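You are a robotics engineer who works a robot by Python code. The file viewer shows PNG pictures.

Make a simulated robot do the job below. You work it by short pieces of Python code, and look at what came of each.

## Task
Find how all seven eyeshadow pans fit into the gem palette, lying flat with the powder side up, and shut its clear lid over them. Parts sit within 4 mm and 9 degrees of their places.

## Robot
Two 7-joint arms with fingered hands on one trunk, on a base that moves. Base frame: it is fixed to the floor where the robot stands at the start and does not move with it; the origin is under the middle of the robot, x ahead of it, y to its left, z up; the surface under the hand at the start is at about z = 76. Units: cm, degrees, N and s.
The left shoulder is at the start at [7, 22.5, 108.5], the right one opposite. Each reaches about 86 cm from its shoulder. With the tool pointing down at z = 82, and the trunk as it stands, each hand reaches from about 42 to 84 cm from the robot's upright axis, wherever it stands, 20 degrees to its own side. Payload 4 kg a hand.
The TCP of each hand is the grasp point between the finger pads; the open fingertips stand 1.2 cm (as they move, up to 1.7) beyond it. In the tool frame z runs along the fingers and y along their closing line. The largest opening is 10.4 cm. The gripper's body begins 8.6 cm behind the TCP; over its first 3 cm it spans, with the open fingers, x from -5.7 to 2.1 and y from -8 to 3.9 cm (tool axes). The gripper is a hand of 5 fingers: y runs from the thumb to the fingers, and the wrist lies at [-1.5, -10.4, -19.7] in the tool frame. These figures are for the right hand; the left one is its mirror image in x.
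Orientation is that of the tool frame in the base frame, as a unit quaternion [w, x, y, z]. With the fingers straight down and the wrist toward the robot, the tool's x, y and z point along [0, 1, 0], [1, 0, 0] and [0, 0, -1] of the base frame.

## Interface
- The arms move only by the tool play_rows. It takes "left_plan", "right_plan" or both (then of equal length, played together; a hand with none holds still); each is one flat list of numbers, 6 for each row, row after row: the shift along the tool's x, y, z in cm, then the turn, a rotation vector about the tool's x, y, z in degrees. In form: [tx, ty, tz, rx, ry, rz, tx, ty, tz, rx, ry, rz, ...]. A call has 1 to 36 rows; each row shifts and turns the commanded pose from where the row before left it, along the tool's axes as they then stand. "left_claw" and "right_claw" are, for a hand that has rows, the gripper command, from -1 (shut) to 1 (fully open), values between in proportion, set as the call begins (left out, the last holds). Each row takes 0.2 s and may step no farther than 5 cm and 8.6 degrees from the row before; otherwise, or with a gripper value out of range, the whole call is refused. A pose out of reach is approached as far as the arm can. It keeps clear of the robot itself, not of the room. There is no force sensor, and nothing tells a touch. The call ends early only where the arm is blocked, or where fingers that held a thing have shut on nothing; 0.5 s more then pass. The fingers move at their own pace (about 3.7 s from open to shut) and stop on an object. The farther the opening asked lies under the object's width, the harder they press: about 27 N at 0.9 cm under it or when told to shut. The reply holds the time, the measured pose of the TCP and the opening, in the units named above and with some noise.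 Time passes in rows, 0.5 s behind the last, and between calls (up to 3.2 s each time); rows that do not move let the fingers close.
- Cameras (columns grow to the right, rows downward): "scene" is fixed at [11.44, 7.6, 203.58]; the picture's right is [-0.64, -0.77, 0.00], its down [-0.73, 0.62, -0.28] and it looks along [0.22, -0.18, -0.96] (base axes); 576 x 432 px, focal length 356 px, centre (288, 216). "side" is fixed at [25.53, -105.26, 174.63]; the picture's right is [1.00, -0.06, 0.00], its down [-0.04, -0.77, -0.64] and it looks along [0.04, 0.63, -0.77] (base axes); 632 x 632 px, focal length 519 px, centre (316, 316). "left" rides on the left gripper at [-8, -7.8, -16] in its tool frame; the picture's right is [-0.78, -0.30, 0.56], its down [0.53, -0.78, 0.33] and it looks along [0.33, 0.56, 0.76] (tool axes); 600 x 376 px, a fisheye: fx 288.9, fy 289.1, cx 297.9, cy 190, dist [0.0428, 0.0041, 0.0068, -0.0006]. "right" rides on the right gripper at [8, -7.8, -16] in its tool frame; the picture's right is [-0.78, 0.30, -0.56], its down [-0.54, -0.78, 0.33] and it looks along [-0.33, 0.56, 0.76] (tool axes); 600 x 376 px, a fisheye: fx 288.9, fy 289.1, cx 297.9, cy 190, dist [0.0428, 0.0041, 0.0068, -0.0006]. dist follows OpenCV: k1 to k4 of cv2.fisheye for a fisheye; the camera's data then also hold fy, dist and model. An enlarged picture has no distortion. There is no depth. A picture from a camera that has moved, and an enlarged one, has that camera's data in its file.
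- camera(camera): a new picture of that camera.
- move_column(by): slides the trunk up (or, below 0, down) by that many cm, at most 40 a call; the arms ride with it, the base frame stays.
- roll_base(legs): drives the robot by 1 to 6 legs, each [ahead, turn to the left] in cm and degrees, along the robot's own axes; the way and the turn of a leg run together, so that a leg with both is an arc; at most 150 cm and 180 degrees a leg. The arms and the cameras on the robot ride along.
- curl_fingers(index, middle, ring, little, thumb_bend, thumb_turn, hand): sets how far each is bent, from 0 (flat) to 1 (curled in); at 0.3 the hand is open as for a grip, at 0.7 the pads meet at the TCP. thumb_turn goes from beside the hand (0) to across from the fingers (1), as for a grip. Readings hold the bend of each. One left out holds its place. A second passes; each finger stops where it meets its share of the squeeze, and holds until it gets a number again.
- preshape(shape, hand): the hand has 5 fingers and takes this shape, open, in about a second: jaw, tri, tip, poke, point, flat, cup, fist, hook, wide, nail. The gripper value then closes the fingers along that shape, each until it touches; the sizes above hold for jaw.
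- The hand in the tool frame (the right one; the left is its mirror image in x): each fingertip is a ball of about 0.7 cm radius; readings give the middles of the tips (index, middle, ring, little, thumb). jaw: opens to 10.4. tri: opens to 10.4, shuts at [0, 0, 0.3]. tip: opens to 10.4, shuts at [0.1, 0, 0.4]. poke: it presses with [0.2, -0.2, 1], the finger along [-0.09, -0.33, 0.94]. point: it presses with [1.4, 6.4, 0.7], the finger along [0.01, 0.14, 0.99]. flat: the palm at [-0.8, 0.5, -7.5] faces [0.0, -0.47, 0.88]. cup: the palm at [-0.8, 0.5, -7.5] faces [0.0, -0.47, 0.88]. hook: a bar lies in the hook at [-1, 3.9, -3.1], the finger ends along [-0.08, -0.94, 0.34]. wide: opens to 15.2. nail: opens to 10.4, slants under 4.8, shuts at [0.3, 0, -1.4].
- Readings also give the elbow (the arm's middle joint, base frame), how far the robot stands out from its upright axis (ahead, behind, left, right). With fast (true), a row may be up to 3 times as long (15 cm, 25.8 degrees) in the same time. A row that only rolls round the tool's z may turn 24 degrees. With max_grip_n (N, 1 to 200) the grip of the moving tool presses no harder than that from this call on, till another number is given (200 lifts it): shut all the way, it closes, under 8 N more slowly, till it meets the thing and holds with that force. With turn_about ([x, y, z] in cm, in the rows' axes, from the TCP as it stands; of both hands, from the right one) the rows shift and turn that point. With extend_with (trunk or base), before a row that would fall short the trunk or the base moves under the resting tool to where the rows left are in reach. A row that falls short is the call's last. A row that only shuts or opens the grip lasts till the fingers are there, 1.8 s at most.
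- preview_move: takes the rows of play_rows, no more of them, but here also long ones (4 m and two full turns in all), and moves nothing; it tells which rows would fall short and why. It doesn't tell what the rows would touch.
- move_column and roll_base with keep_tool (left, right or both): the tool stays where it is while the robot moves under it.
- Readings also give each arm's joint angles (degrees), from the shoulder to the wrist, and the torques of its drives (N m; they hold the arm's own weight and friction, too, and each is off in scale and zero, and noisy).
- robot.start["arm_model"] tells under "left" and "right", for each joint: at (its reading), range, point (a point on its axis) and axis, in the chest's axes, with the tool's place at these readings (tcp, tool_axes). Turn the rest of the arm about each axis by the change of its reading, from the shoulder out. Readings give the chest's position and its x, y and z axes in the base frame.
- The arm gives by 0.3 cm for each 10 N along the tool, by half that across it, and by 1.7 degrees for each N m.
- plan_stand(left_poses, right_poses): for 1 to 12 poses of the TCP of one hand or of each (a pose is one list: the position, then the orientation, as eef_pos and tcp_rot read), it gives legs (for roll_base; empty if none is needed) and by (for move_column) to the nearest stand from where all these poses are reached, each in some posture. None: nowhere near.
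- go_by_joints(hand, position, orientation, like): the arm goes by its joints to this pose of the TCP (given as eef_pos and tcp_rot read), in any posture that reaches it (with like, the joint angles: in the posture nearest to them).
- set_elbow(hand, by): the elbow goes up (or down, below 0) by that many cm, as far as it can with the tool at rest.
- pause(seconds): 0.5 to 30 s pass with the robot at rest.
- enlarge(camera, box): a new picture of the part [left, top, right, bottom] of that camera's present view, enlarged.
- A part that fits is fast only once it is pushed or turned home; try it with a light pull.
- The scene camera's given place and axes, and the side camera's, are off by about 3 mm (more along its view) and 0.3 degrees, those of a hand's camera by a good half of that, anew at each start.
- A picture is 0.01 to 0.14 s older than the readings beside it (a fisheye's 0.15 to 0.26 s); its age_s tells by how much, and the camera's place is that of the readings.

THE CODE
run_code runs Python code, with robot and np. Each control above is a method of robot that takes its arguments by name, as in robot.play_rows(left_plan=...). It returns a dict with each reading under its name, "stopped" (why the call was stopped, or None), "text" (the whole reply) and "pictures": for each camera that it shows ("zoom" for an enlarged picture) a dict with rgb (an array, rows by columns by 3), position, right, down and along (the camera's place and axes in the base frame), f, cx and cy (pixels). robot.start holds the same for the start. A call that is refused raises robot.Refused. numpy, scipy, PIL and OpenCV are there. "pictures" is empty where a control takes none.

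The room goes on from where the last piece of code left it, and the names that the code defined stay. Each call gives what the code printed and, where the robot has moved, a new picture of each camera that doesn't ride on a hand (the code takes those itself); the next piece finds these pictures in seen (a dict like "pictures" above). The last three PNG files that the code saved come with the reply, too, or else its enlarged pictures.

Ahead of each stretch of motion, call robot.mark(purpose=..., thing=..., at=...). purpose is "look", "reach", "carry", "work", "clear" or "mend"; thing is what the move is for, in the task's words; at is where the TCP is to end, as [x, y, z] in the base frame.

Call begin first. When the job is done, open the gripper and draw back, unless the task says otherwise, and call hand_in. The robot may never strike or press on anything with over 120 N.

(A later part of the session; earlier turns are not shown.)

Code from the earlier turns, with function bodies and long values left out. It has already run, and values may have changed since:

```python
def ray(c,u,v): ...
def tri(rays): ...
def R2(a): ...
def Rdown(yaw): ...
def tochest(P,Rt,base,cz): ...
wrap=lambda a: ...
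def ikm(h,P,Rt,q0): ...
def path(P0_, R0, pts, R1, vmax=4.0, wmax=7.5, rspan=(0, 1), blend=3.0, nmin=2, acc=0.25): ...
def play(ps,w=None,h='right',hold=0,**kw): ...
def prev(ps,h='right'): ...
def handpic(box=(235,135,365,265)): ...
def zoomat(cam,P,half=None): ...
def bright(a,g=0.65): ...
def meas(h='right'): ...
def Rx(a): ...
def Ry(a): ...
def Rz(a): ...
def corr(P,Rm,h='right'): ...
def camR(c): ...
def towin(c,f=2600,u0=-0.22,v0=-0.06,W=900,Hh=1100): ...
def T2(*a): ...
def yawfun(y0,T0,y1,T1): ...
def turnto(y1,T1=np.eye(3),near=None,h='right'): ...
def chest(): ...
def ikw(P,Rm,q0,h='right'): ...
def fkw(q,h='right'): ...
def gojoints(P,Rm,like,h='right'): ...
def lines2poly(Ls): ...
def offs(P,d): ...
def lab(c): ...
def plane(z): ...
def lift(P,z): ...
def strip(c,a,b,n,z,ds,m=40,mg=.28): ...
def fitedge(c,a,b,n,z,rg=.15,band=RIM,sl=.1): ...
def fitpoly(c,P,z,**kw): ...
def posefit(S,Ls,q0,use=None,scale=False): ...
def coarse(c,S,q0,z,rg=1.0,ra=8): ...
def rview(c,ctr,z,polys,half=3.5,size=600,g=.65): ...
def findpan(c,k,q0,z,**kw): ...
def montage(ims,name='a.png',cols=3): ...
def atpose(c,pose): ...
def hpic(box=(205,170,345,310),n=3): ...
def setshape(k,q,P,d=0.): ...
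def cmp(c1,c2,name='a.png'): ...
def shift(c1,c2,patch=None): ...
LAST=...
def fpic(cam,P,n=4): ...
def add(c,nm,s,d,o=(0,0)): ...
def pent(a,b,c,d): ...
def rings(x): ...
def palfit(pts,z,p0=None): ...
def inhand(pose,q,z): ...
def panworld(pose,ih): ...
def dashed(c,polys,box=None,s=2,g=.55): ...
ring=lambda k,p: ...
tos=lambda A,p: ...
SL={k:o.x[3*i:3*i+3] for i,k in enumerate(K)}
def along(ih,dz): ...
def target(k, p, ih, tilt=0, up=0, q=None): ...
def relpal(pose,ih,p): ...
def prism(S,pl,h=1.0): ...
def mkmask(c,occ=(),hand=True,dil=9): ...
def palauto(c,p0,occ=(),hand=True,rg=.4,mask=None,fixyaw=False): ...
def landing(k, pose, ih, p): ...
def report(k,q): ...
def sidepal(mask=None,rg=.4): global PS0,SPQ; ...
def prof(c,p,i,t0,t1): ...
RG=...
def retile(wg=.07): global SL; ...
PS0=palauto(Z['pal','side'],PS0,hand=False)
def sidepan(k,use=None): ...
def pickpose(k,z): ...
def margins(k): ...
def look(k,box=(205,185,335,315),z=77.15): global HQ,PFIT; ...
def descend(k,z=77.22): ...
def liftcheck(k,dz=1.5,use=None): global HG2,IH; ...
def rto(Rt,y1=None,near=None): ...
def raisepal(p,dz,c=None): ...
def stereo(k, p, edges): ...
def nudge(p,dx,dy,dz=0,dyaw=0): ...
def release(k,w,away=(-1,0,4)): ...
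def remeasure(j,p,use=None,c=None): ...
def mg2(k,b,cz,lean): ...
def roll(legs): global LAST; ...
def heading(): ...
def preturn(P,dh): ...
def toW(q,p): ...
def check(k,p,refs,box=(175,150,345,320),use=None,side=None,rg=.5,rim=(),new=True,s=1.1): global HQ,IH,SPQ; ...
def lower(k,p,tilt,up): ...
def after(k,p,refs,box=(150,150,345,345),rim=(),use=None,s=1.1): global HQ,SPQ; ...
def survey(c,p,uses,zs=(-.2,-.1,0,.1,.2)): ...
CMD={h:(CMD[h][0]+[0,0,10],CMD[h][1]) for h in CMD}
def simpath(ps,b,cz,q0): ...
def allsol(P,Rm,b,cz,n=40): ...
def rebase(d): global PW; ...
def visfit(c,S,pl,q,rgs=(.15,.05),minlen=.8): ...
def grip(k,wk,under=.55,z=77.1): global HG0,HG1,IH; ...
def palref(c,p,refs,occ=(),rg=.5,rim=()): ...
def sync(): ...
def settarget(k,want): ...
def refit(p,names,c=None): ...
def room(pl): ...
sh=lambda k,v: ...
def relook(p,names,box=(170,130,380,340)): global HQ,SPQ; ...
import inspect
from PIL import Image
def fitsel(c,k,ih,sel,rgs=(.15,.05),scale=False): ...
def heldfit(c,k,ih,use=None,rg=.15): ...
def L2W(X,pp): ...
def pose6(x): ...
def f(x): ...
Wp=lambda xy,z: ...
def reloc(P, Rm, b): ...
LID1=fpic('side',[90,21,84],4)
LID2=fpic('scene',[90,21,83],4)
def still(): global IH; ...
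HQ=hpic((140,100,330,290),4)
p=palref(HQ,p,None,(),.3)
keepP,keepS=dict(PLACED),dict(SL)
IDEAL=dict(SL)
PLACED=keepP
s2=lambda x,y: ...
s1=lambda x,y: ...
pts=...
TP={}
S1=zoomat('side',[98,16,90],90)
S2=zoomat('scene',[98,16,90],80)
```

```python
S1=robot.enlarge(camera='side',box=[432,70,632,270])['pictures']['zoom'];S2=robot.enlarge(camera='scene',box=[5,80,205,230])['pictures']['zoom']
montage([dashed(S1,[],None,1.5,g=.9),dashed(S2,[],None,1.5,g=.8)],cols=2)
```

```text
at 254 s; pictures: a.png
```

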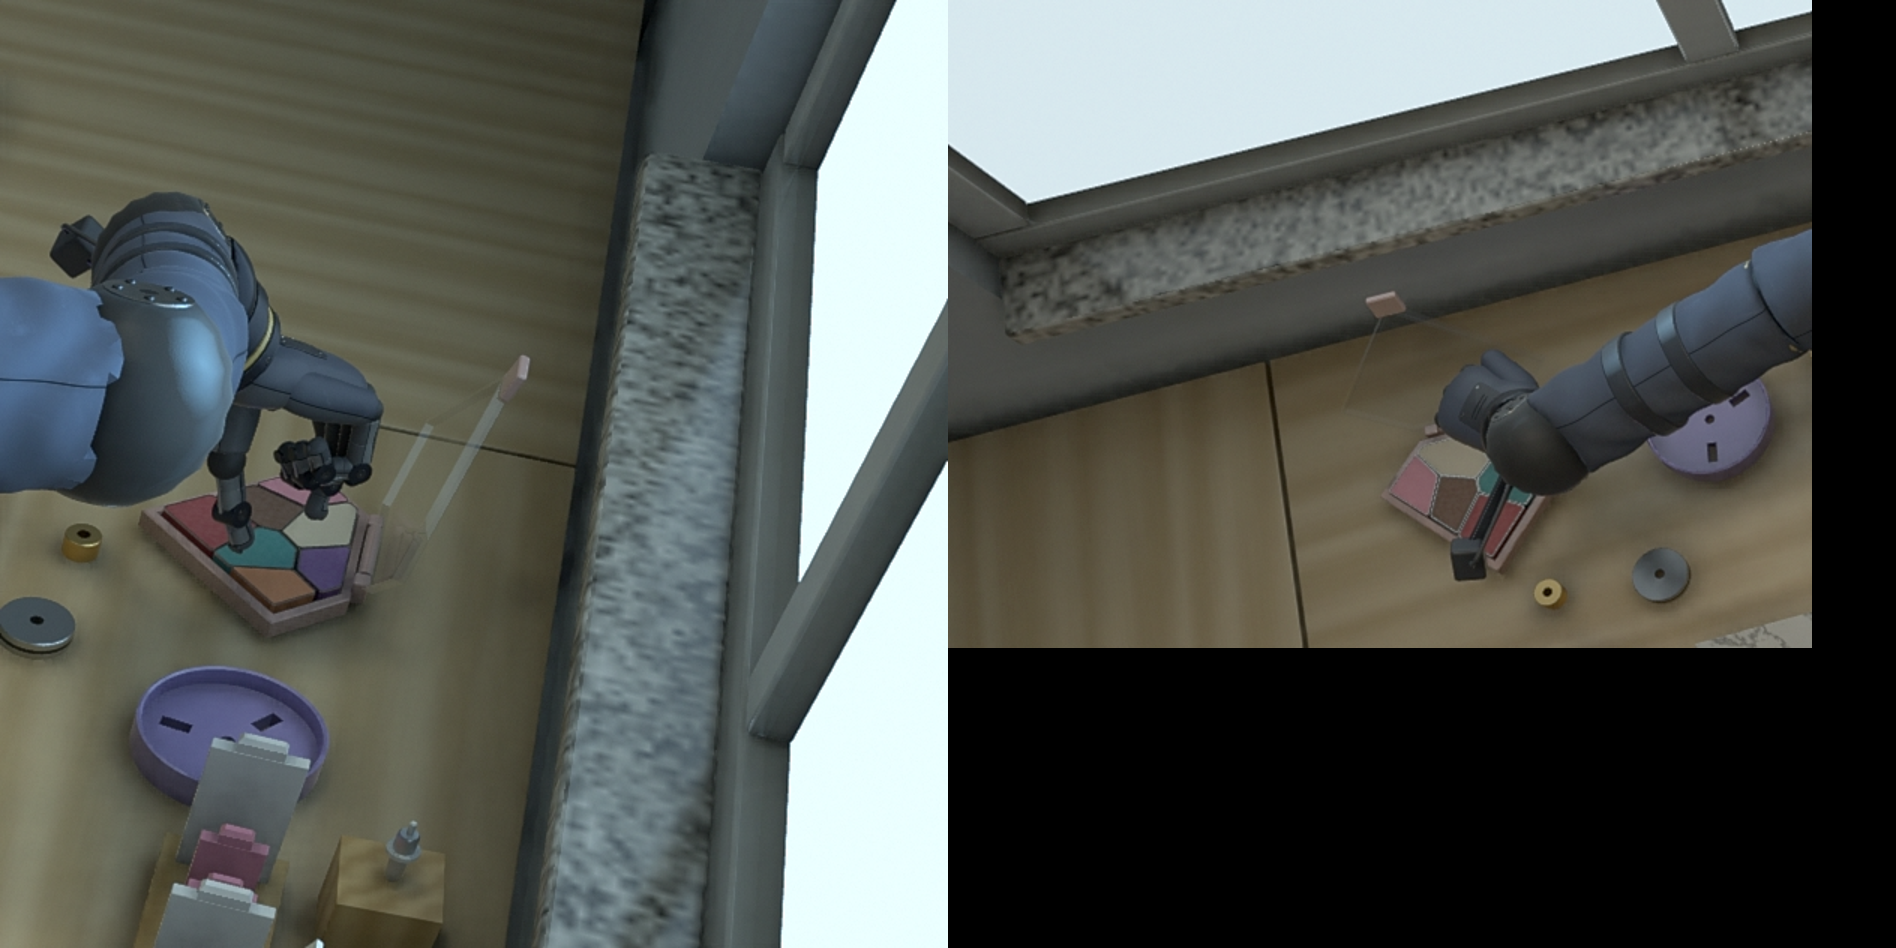

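```python
X,e=tri([ray(S1,645/1.5,155/1.5),ray(S2,60/1.5,330/1.5)]);print('sill corner',X.round(1),((X-PS0[:3])@Rz(PS0[3])).round(1),e)
PL=np.array([87.62,22.82,77.58,-24.0]);HX,HZ0=4.8,.5
def lidpt(th,r,off,y=0):
    t=np.radians(th);return L2W(np.array([HX-r*np.cos(t)+off*np.sin(t),y,HZ0+r*np.sin(t)+off*np.cos(t)]),PL)
def lidR(al,lam=18,psi=8): return Rdown(PL[3]+psi)@Rx(-al)@Ry(lam)
WL=2.6;TI=np.array([0,2.05,.38]);TT=np.array([0,-2.05,.3])
def byindex(th,al,r=13.9,off=.95,**kw): Rm=lidR(al,**kw);return lidpt(th,r,off)-Rm@TI,Rm
def inlid(th,X):
    x=(X-PL[:3])@Rz(PL[3])-[HX,0,HZ0];t=np.radians(th);return np.array([-x[0]*np.cos(t)+x[2]*np.sin(t),x[0]*np.sin(t)+x[2]*np.cos(t),x[1]])
alf=lambda th:np.interp(th,[0,50,108],[38,34,10])
b0=LAST['robot x, y, heading']
for th in (108,90,70,50,30,15,5,0):
    P,Rm=byindex(th,alf(th));q,m=ikm('right',*tochest(P,Rm,b0,118),np.array(LAST['right_joint angles']))
    print(th,P.round(1),'thumb',inlid(th,P+Rm@TT).round(1),'wrist',(P+Rm@[-1.5,-10.4,-19.7]).round(),'thumbbase',(P+Rm@[-5.7,-8,-11.6]).round(),q.round(),round(m))
P,Rm=byindex(108,10,r=17,off=2);print('knuckle',((P+Rm@[0,4.8,-5]-PL[:3])@Rz(PL[3])).round(1))
A=byindex(108,10,r=17.2,off=2);P,Rm=CMD['right']
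ps=path(P,Rm,[P+[.5,1.5,9],A[0]+[-6,2,2],A[0]],A[1],vmax=2.6,wmax=6,rspan=(.15,.85),blend=4)
ps2=[byindex(108,10,off=1.8)]+[byindex(th,alf(th)) for th in np.arange(108,-1,-9)]
prev(ps+ps2);print(np.array([x[0] for x in ps]).round(1))
```

```text
sill corner [112.4  43.5  92.2] [14.7 28.9 14.4] [0.09, 0.09]
108 [94.7 19.2 91. ] thumb [12.1 -2.7 -0.6] wrist [ 80.  16. 107.] thumbbase [83. 13. 99.] [ 69.  25. -62.  46.  22. -60.  85.] 44
90 [90.9 20.9 91.7] thumb [12.7 -2.9 -0.6] wrist [ 74.  18. 106.] thumbbase [78. 15. 98.] [ 62.  25. -56.  61.   6. -69.  90.] 46
70 [86.5 22.9 90.9] thumb [13.6 -3.1 -0.5] wrist [ 68.  20. 103.] thumbbase [73. 17. 96.] [ 54.  22. -52.  70. -11. -75.  93.] 40
50 [82.6 24.6 88.5] thumb [14.4 -3.1 -0.5] wrist [62. 23. 98.] thumbbase [69. 19. 92.] [ 46.  16. -51.  72. -28. -77.  96.] 38
30 [79.6 26.  85. ] thumb [15.6 -2.7 -0.5] wrist [59. 24. 94.] thumbbase [66. 21. 88.] [ 42.  12. -52.  70. -35. -78. 101.] 35
15 [78.1 26.6 81.7] thumb [16.5 -2.2 -0.5] wrist [58. 25. 90.] thumbbase [64. 21. 84.] [ 41.  10. -54.  65. -39. -77. 106.] 33
5 [77.6 26.9 79.3] thumb [16.9 -1.8 -0.5] wrist [57. 25. 87.] thumbbase [64. 22. 82.] [ 37.   6. -49.  60. -47. -73. 107.] 29
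0 [77.5 26.9 78.1] thumb [17.1 -1.5 -0.5] wrist [57. 25. 86.] thumbbase [63. 22. 80.] [ 37.   6. -51.  57. -47. -72. 110.] 29
knuckle [14.  -1.4 21.6]
28 every row is in reach
[[83.9 17.6 83.7]
 [84.  17.8 84.7]
 [84.1 18.1 86.5]
 [84.2 18.4 88.3]
 [84.5 18.7 90.2]
 [85.3 19.1 92. ]
 [86.5 19.5 93.4]
 [88.1 19.8 94.4]
 [90.  20.  95. ]
 [91.9 19.8 95.2]
 [93.7 19.4 94.8]
 [95.3 18.8 94.2]
 [96.2 18.5 93.9]
 [96.6 18.4 93.8]]
at 254 s; pictures: scene, side
```

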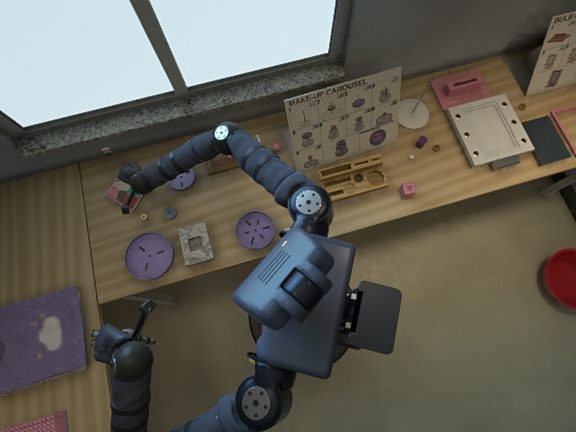

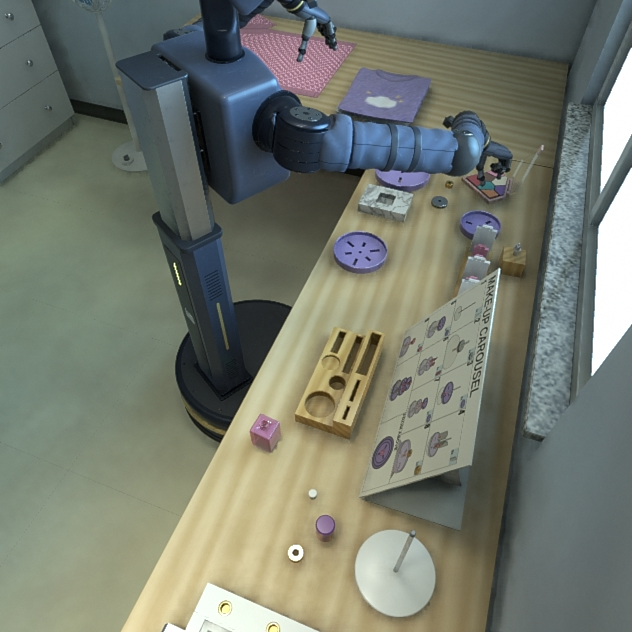

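```python
robot.mark(purpose='reach',thing='clear lid of the gem palette',at=[float(x) for x in byindex(108,10,off=1.7)[0]])
A=byindex(108,10,r=17.2,off=1.8);P,Rm=CMD['right']
ps=path(P,Rm,[P+[0,1.5,9],A[0]+[-6,2,2],A[0]],A[1],vmax=2.6,wmax=6,rspan=(.15,.85),blend=4)
assert prev(ps)
play(ps,w=WL);sync()
HZ=hpic((190,140,390,340),2);SZ=fpic('side',[92,20,88],2)
def lidpoly(th,off=0): return np.array([lidpt(th,r,off,y) for r,y in ((.5,-4.6),(4.8,-8.8),(13.3,-1.2),(15.15,-1.2),(15.15,1.2),(13.3,1.2),(4.8,8.8),(.5,4.6))])
toS=lambda X:L2W((X-PL[:3])@Rz(PL[3]),PS0)
montage([dashed(HZ,[lidpoly(108),ring('it',PL)],None,1.25),dashed(SZ,[toS(lidpoly(108))],None,750/632)],cols=2)
```

```text
14 every row is in reach
t 257.5 stop None pos [96.26 18.33 93.88] err [-0.13 -0.14 -0.  ] yaw -16.3 roterr [ 0.44  0.24 -0.2 ] w 2.76
  tips [0.04, 1.97, 0.42] [0.04, -2.09, 0.26] q [82.3, 27.6, -88.9, 43.8, 42.4, -55.0, 89.8] tau [20.73, 0.01, 3.95, 0.59, -0.94, 0.43, 0.0] elbow [60.81, -7.89, 113.74] base [9.76, -0.27, 35.6] chest [9.68, -0.22, 117.81]
sync [-0.13 -0.14 -0.  ] [-0.12 -0.1   0.1 ]
at 258 s; pictures: scene, side, a.png
```

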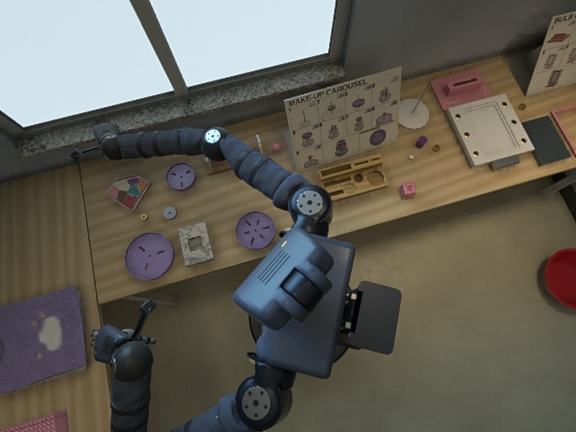

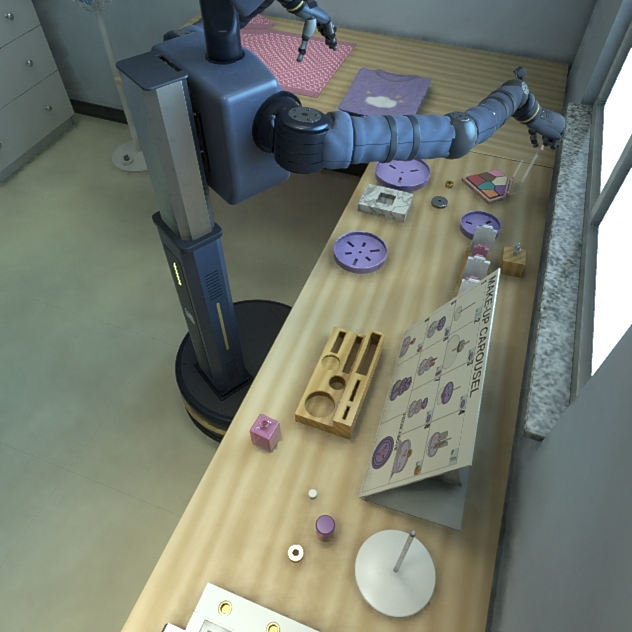

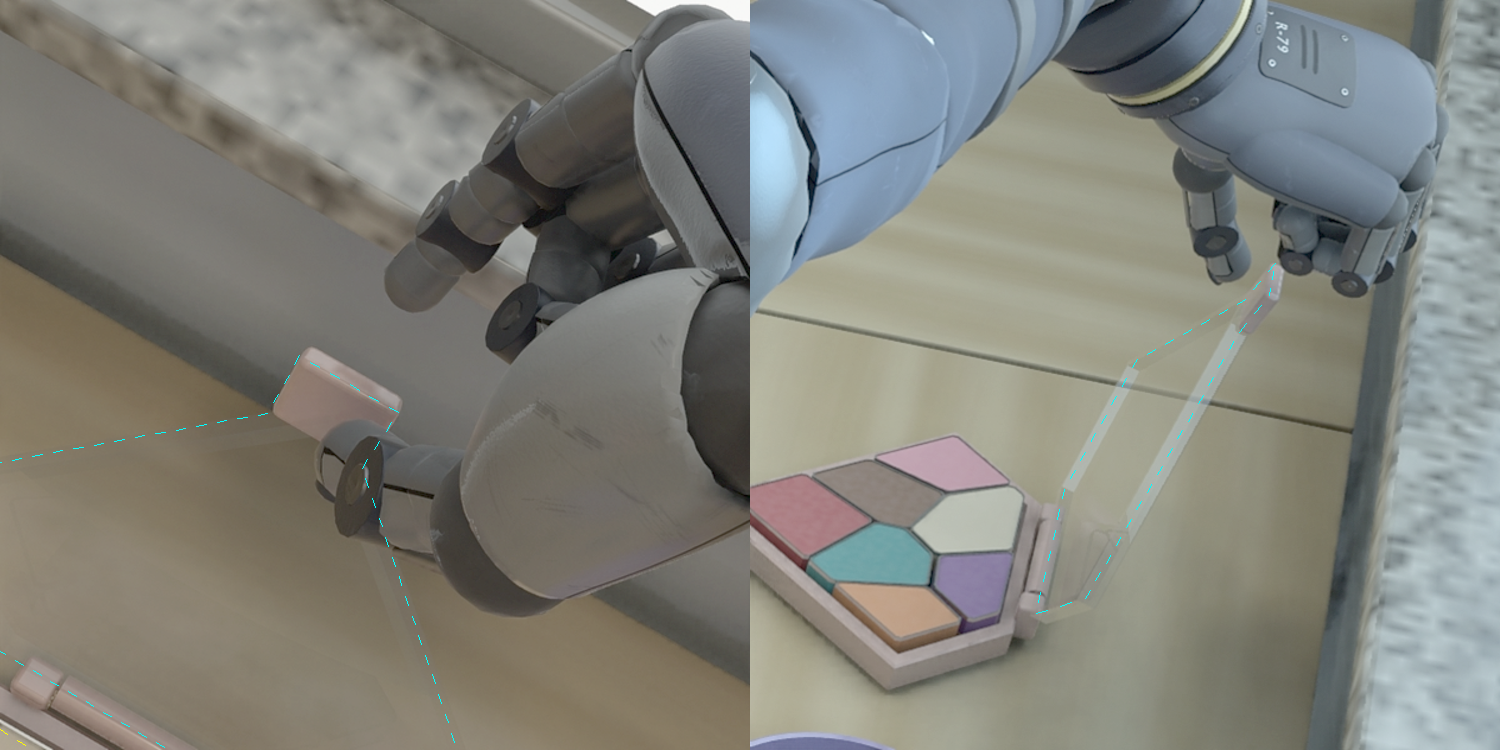

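```python
TI=np.array(LAST['right_fingertips'][0]);TT=np.array(LAST['right_fingertips'][4])
def byindex(th,al,r=14.0,off=1.12,**kw): Rm=lidR(al,**kw);return lidpt(th,r,off,.25)-Rm@TI,Rm
P,Rm=CMD['right'];B=byindex(111.3,10)
play(path(P,Rm,[byindex(108,10,r=15.8,off=2.0)[0],B[0]],B[1],vmax=1.1,blend=1))
rf=lambda th:np.interp(th,[0,60,90],[13.3,13.6,14.0])
ths=111.3+(60-111.3)*(lambda u:u*u*(3-2*u))(np.arange(1,15)/14)
ps=[byindex(th,alf(th),r=rf(th)) for th in ths]
robot.mark(purpose='work',thing='clear lid of the gem palette',at=[float(x) for x in byindex(0,38,r=13.3)[0]])
play(ps,hold=1)
def lidview(th):
    HZ=hpic((170,130,370,330),2);SZ=fpic('side',[86,22,83],2)
    montage([dashed(HZ,[lidpoly(th),ring('it',PL)],None,1.25),dashed(SZ,[toS(lidpoly(th)),ring('ot',PS0)],None,750/632)],cols=2)
lidview(60)
```

```text
t 258.8 stop None pos [95.83 19.01 90.7 ] err [ 0.1   0.01 -0.06] yaw -16.3 roterr [ 0.42  0.08 -0.22] w 2.76
  tips [0.04, 1.97, 0.42] [0.04, -2.09, 0.26] q [79.4, 25.7, -88.9, 41.5, 40.1, -52.8, 92.2] tau [20.58, 0.62, 3.55, 0.64, -0.92, 0.44, 0.01] elbow [60.11, -7.23, 112.21] base [9.76, -0.27, 35.6] chest [9.68, -0.21, 117.81]
t 262.1 stop None pos [84.89 23.96 89.76] err [-0.02  0.13 -0.01] yaw -16.3 roterr [ 0.19  0.12 -0.23] w 2.76
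  tips [0.04, 1.97, 0.42] [0.04, -2.09, 0.26] q [76.6, 25.2, -99.6, 70.6, 11.8, -78.0, 122.0] tau [18.55, -0.42, 5.27, 0.13, -1.25, -0.19, 0.0] elbow [59.91, -7.09, 110.57] base [9.76, -0.27, 35.6] chest [9.7, -0.12, 117.88]
at 262 s; pictures: scene, side, a.png
```

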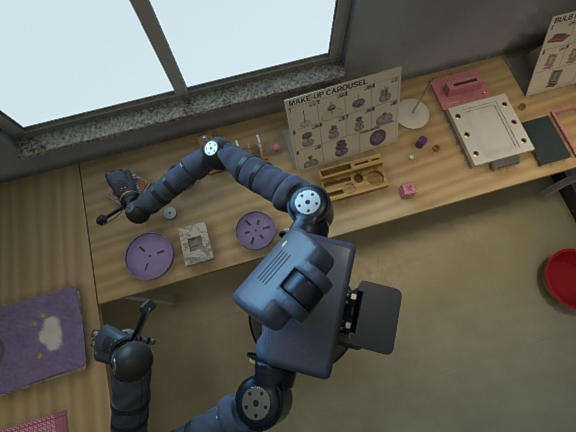

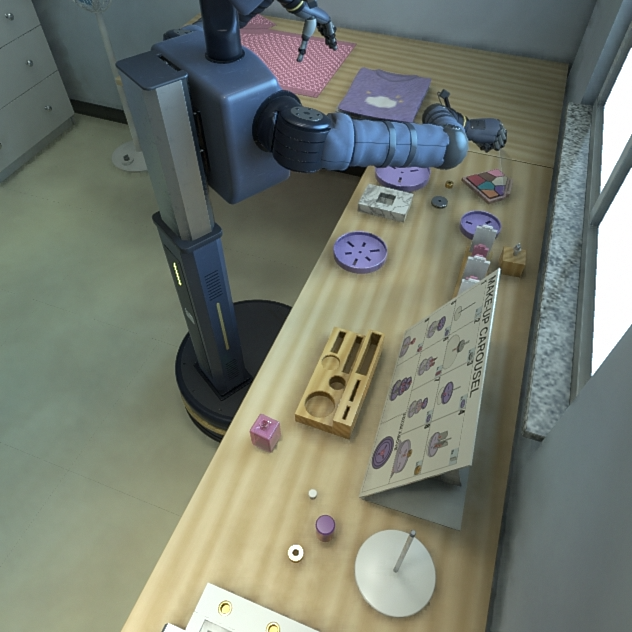

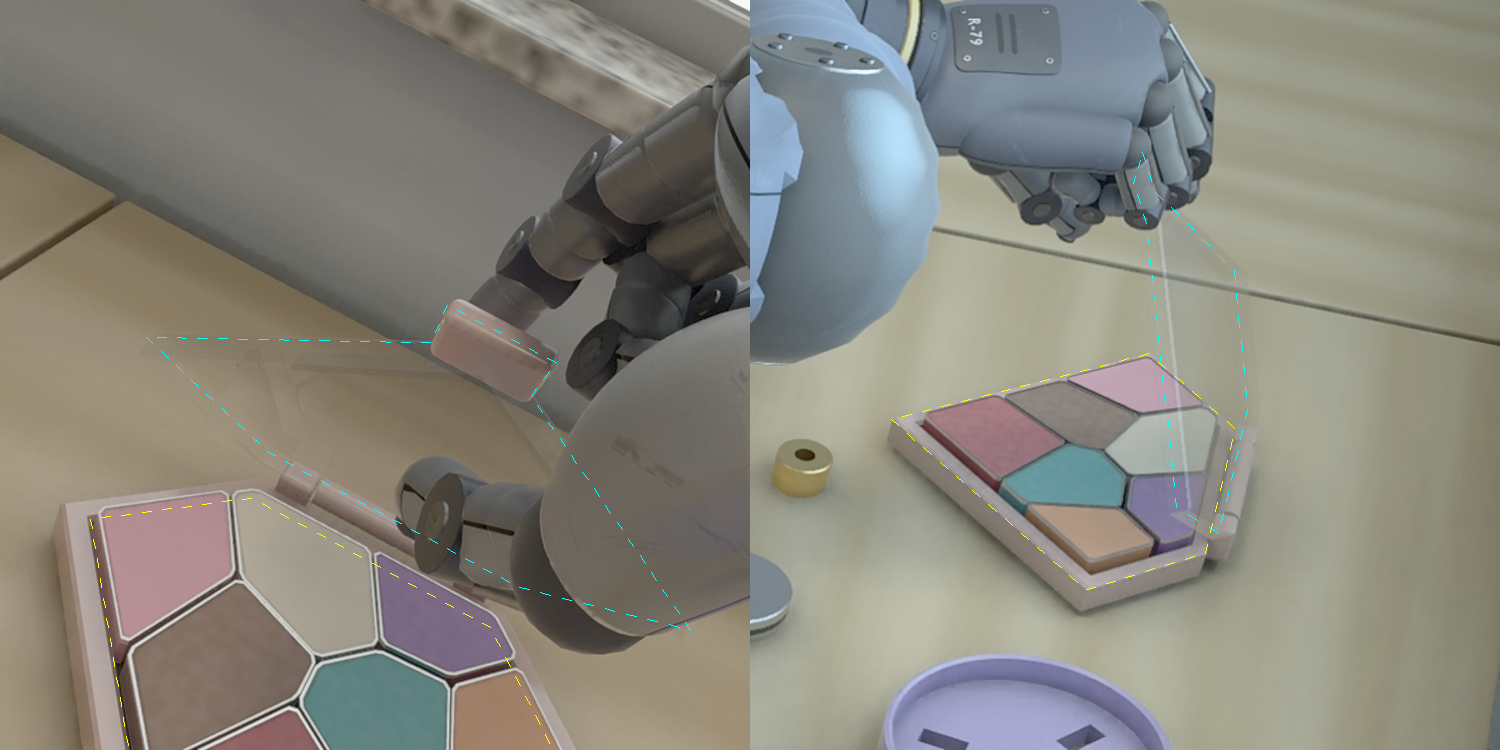

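```python
alf=lambda th:np.interp(th,[0,25,60],[20,28,29.9]);rf=lambda th:np.interp(th,[0,60],[13.1,13.6])
ths=60-60*(lambda u:u*u*(3-2*u))(np.arange(1,19)/18)
ps=[byindex(th,alf(th),r=rf(th)) for th in ths]
assert prev(ps)
play(ps,hold=1);lidview(0)
```

```text
18 every row is in reach
t 266.0 stop None pos [78.4  26.95 79.  ] err [0.21 0.14 0.11] yaw -16.5 roterr [ 0.15 -0.15 -0.45] w 2.76
  tips [0.04, 1.97, 0.42] [0.04, -2.09, 0.26] q [67.3, 17.6, -99.1, 64.2, 13.6, -75.4, 128.7] tau [18.16, 0.04, 4.5, 1.28, -1.1, -0.37, -0.01] elbow [57.35, -3.92, 105.15] base [9.76, -0.27, 35.6] chest [9.71, -0.12, 117.85]
at 266 s; pictures: scene, side, a.png
```

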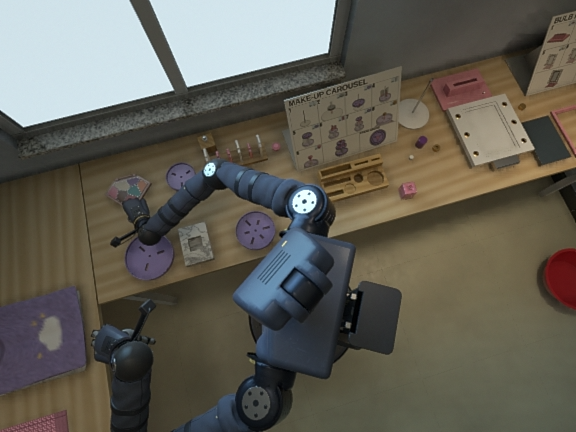

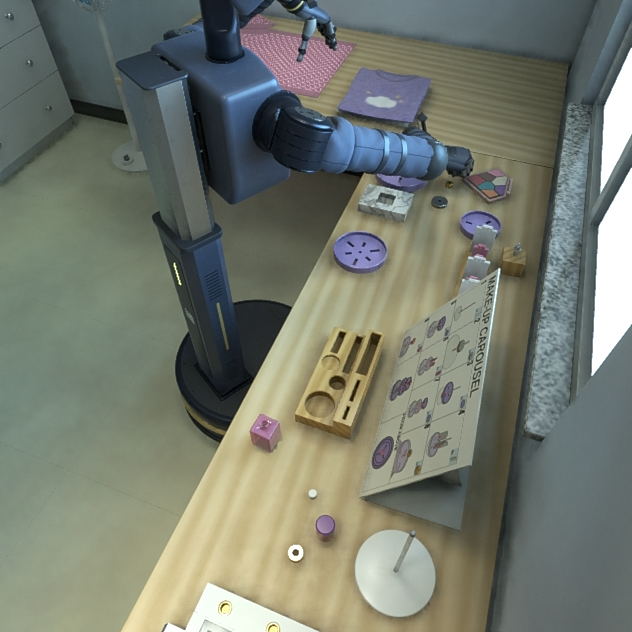

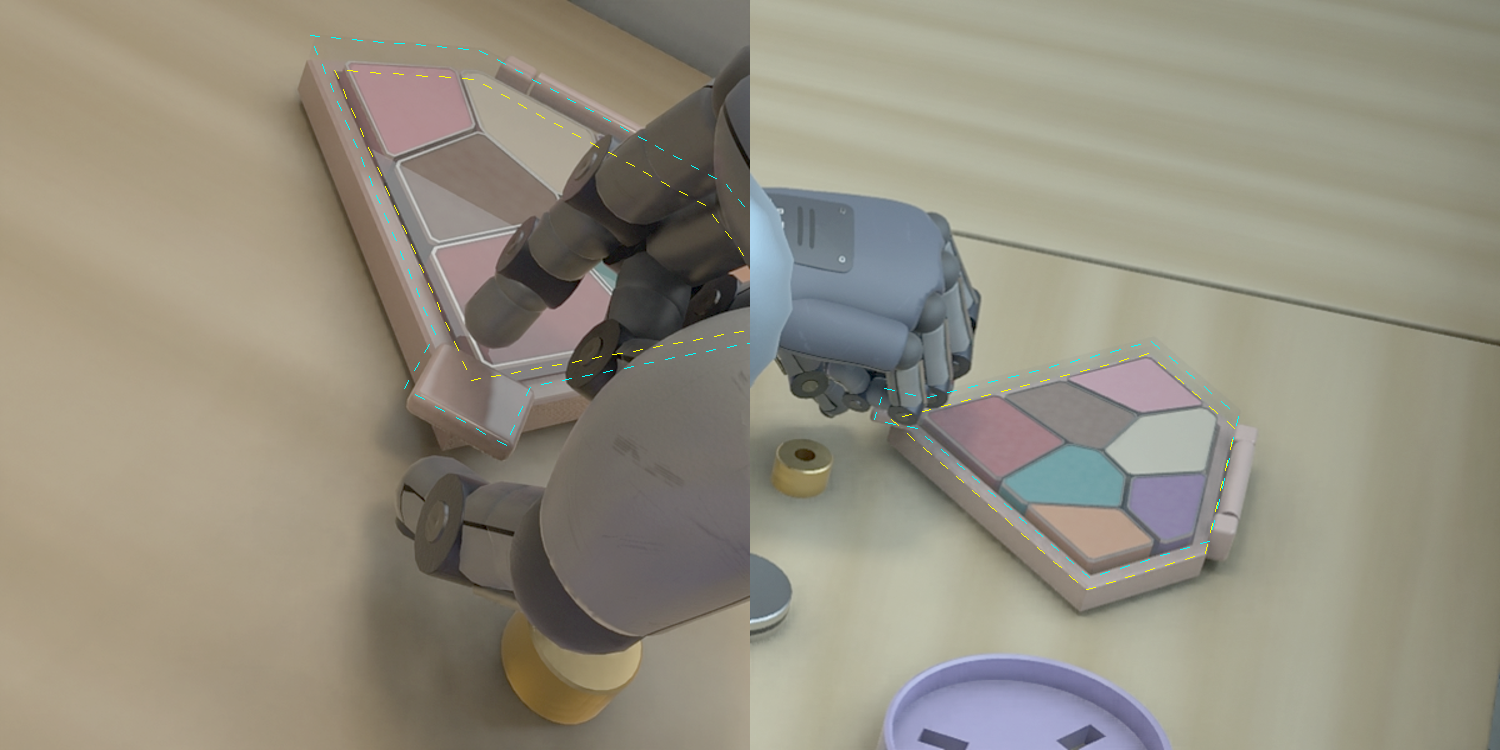

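```python
h0=hpic((262,192,332,262),3);s0=fpic('side',[86,22,80],3)
P,Rm=CMD['right'];play(path(P,Rm,[P-[0,0,.33]],Rm,vmax=.15),hold=1)
h1=hpic((262,192,332,262),3);s1_=fpic('side',[86,22,80],3)
montage([dashed(h0,[],None,1.),dashed(h1,[],None,1.),dashed(s0,[],(60,230,310,480),2.4),dashed(s1_,[],(60,230,310,480),2.4)],cols=2)
```

```text
t 267.1 stop None pos [78.26 27.04 78.81] err [0.07 0.23 0.25] yaw -16.5 roterr [ 0.3  -0.2  -0.35] w 2.8
  tips [-0.06, 2.15, 0.36] [0.04, -2.09, 0.26] q [67.0, 17.3, -99.1, 63.7, 13.2, -75.2, 128.8] tau [16.27, 0.25, 3.85, 1.03, -0.66, -0.47, -0.07] elbow [57.31, -3.7, 104.97] base [9.76, -0.27, 35.6] chest [9.66, -0.12, 117.85]
at 267 s; pictures: scene, side, a.png
```

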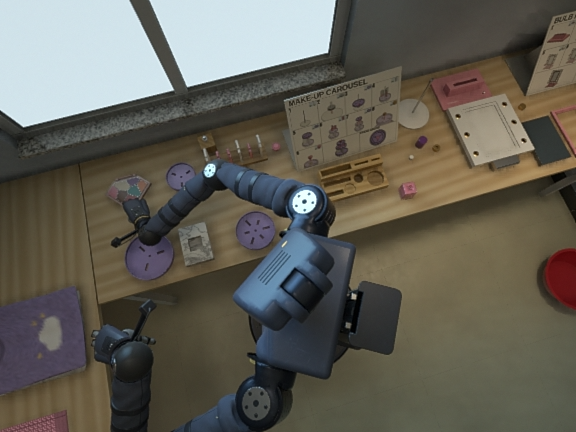

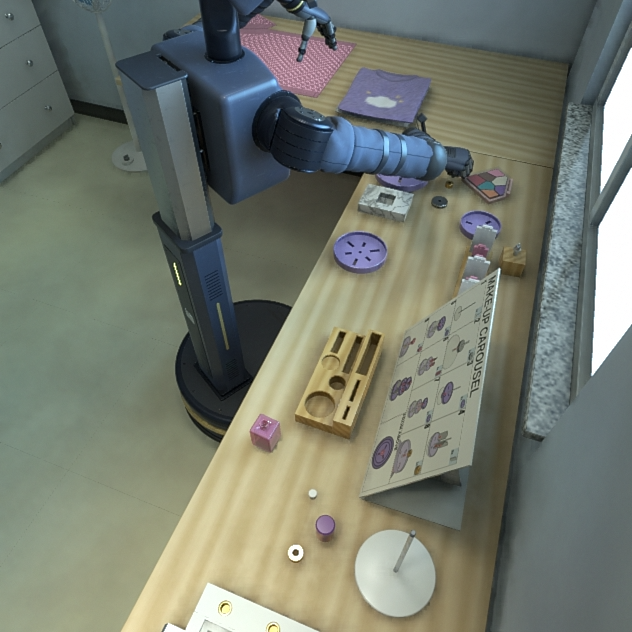

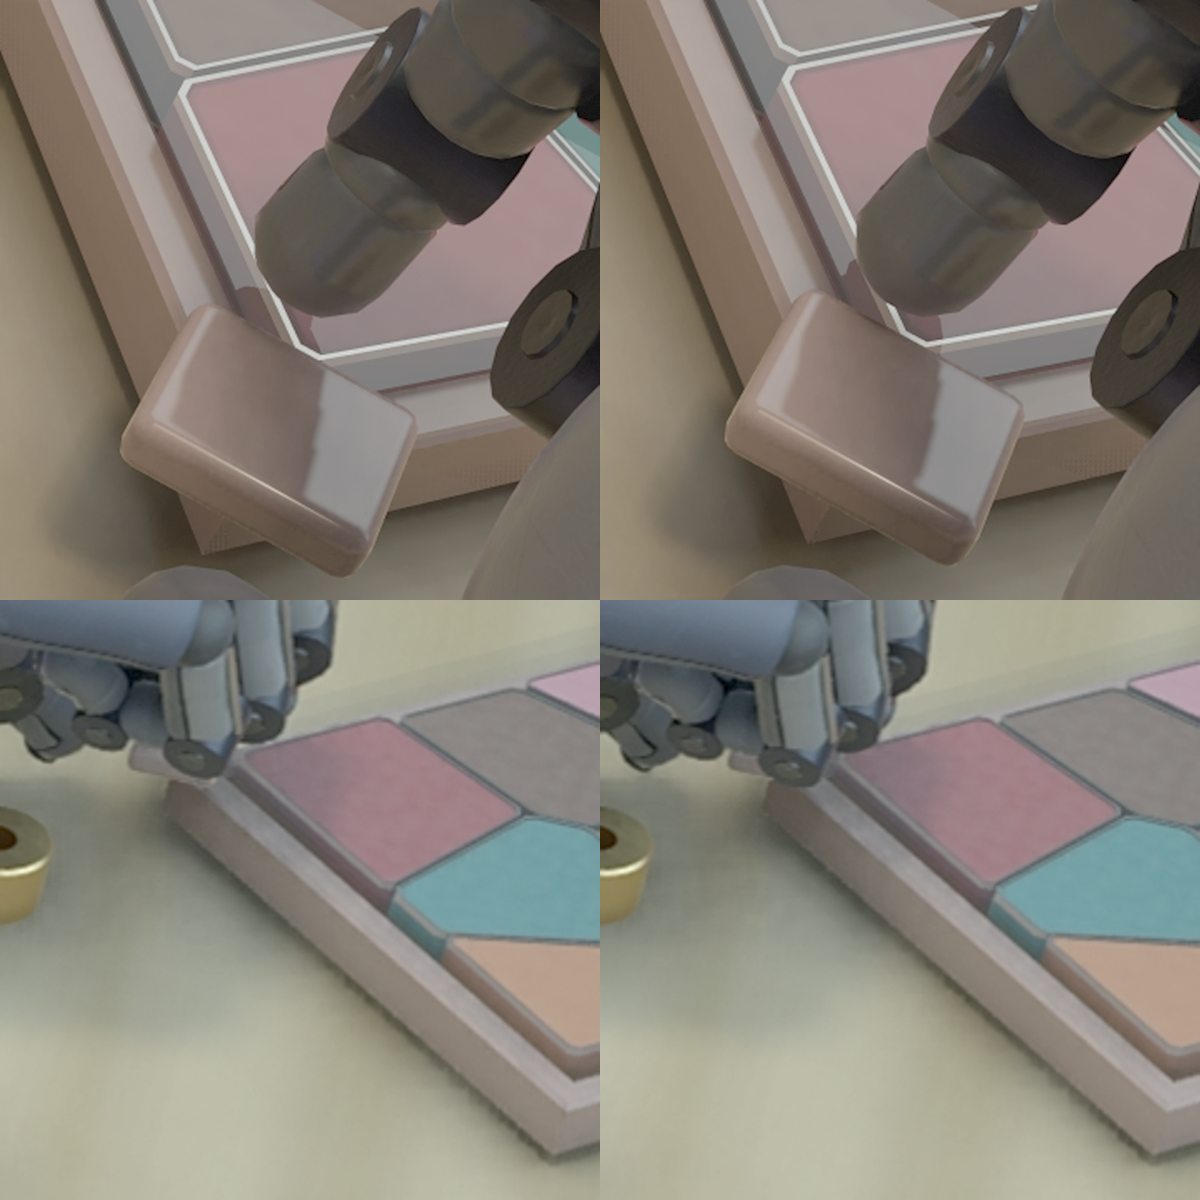

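```python
P,Rm=CMD['right'];E=np.array([60.,10.,96.])
robot.mark(purpose='clear',thing='clear lid of the gem palette',at=[float(x) for x in E])
ps=path(P,Rm,[P+[-.5,0,7],E],Rdown(15)@Rx(-10),vmax=2.8,wmax=6,rspan=(.2,1),blend=4)
assert prev(ps)
play(ps,w=10.4)
F1=fpic('side',[86,22,80],4);F2=fpic('scene',[86,22,80],4)
montage([dashed(F1,[],(70,220,470,560),2.2,g=.7),dashed(F2,[],(90,50,490,390),2.2,g=.7)],cols=2)
```

```text
16 every row is in reach
t 270.7 stop None pos [60.05 10.02 96.07] err [0.05 0.02 0.07] yaw 14.5 roterr [ 0.28 -0.02 -0.46] w 9.25
  tips [-0.03, 5.81, 0.24] [-0.04, -6.09, 0.07] q [86.3, 53.6, -96.1, 136.6, 36.1, -97.0, 103.4] tau [11.41, -0.45, 5.04, 1.19, -1.03, -0.26, 0.01] elbow [60.22, -22.79, 116.23] base [9.76, -0.27, 35.6] chest [9.7, -0.14, 117.92]
at 275 s; pictures: scene, side, a.png
```

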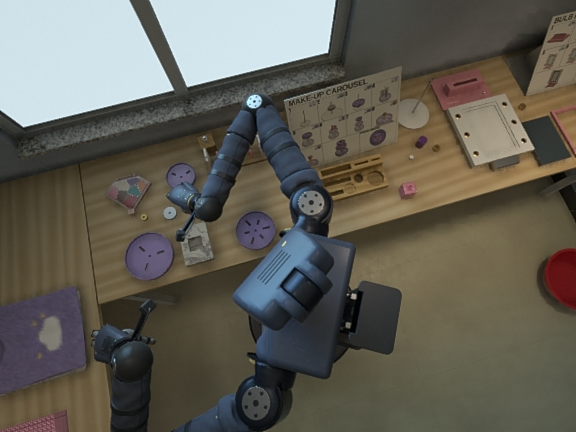

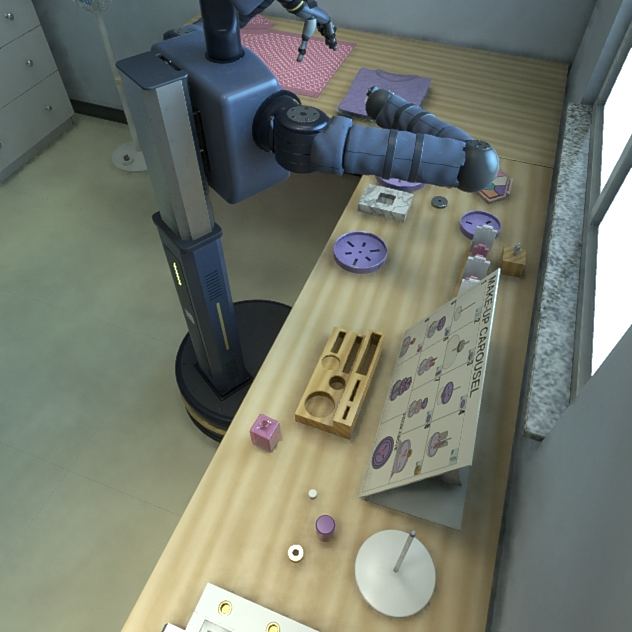

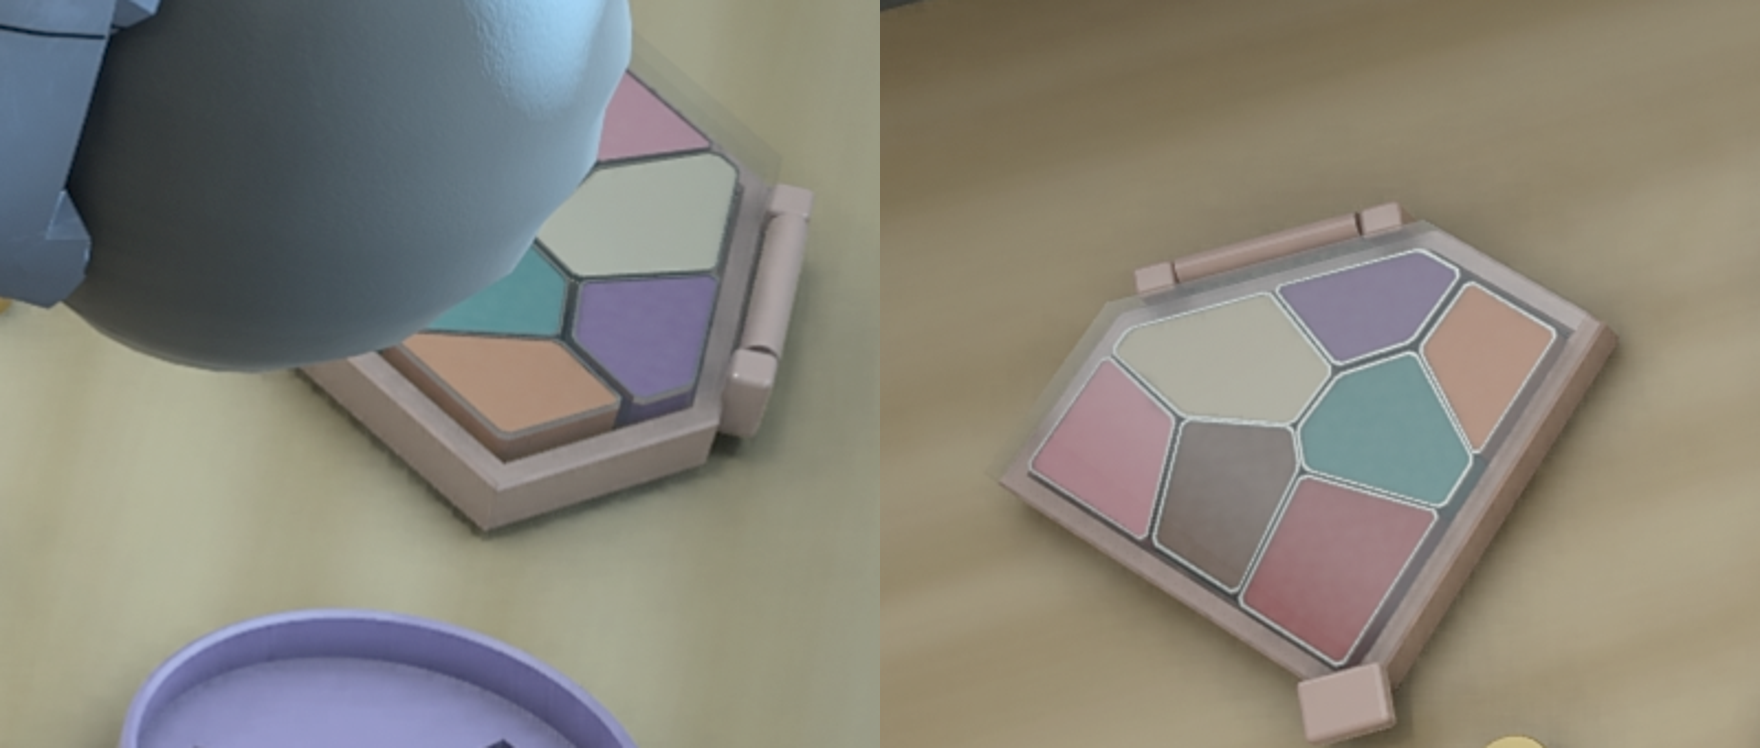

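```python
st=robot.start['pictures'];a=robot.camera(camera='side')['pictures']['side']
r=robot.camera(camera='right')['pictures']['right']
v=np.array([85.5,23.7,78])-np.array(r['position']);x,y,z=v@np.array(r['right']),v@np.array(r['down']),v@np.array(r['along']);th=np.arctan2(np.hypot(x,y),z);u=np.array([297.9,190])+289*th*(1+.0428*th**2)*np.array([x,y])/np.hypot(x,y);print(u)
l,t=int(np.clip(u[0]-70,0,460)),int(np.clip(u[1]-70,0,236));c=handpic((l,t,l+140,t+140))
montage([Image.fromarray(st['side']['rgb']).crop((200,130,600,632)).resize((560,703)),Image.fromarray(a['rgb']).crop((200,130,600,632)).resize((560,703)),Image.fromarray(bright(c['rgb'],.6)).resize((560,560))],cols=3)
```

```text
[234.30520982 122.54214217]
at 278 s; pictures: a.png
```

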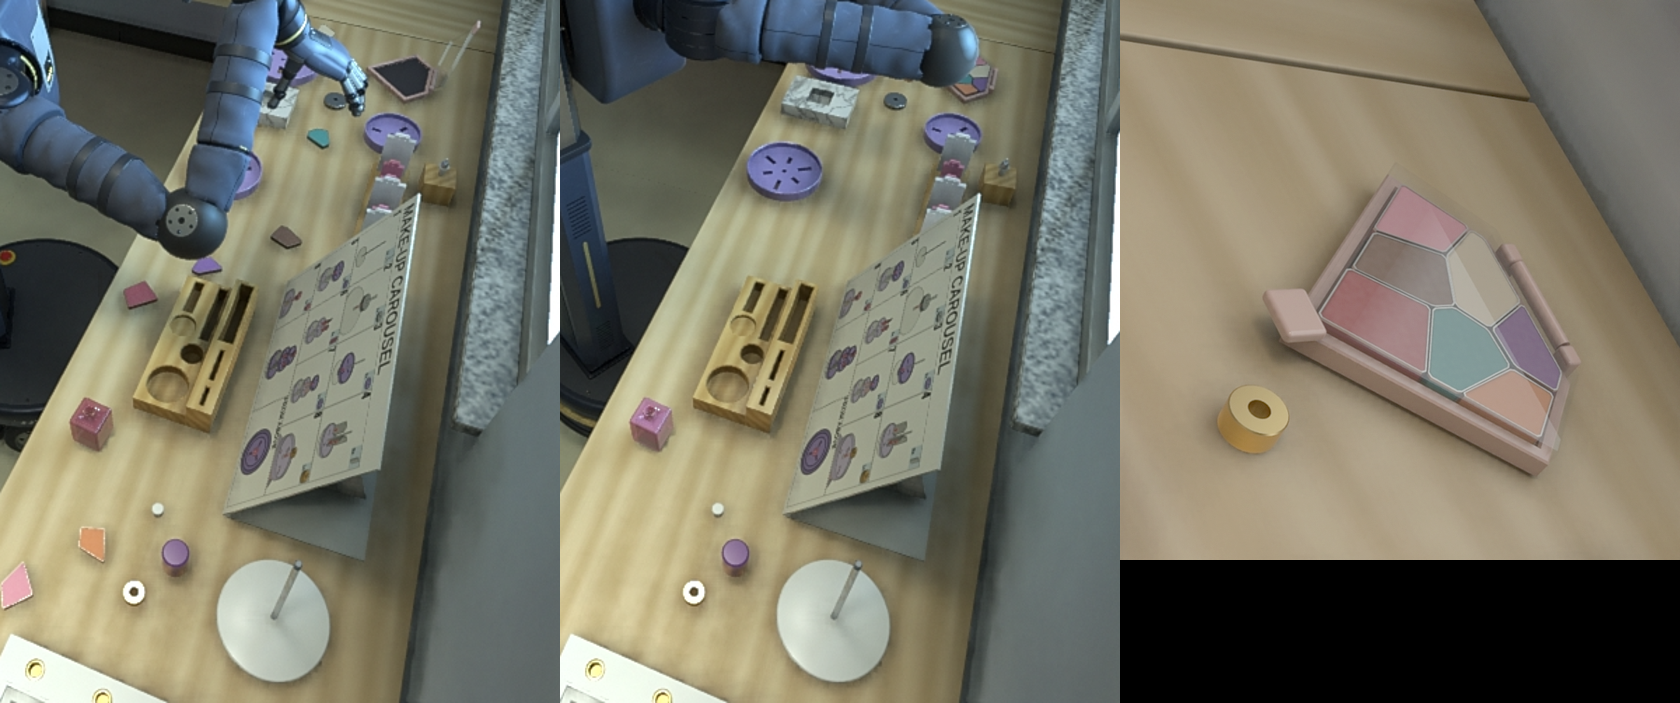

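Request:
hand_in()

```text
Handed in.
```

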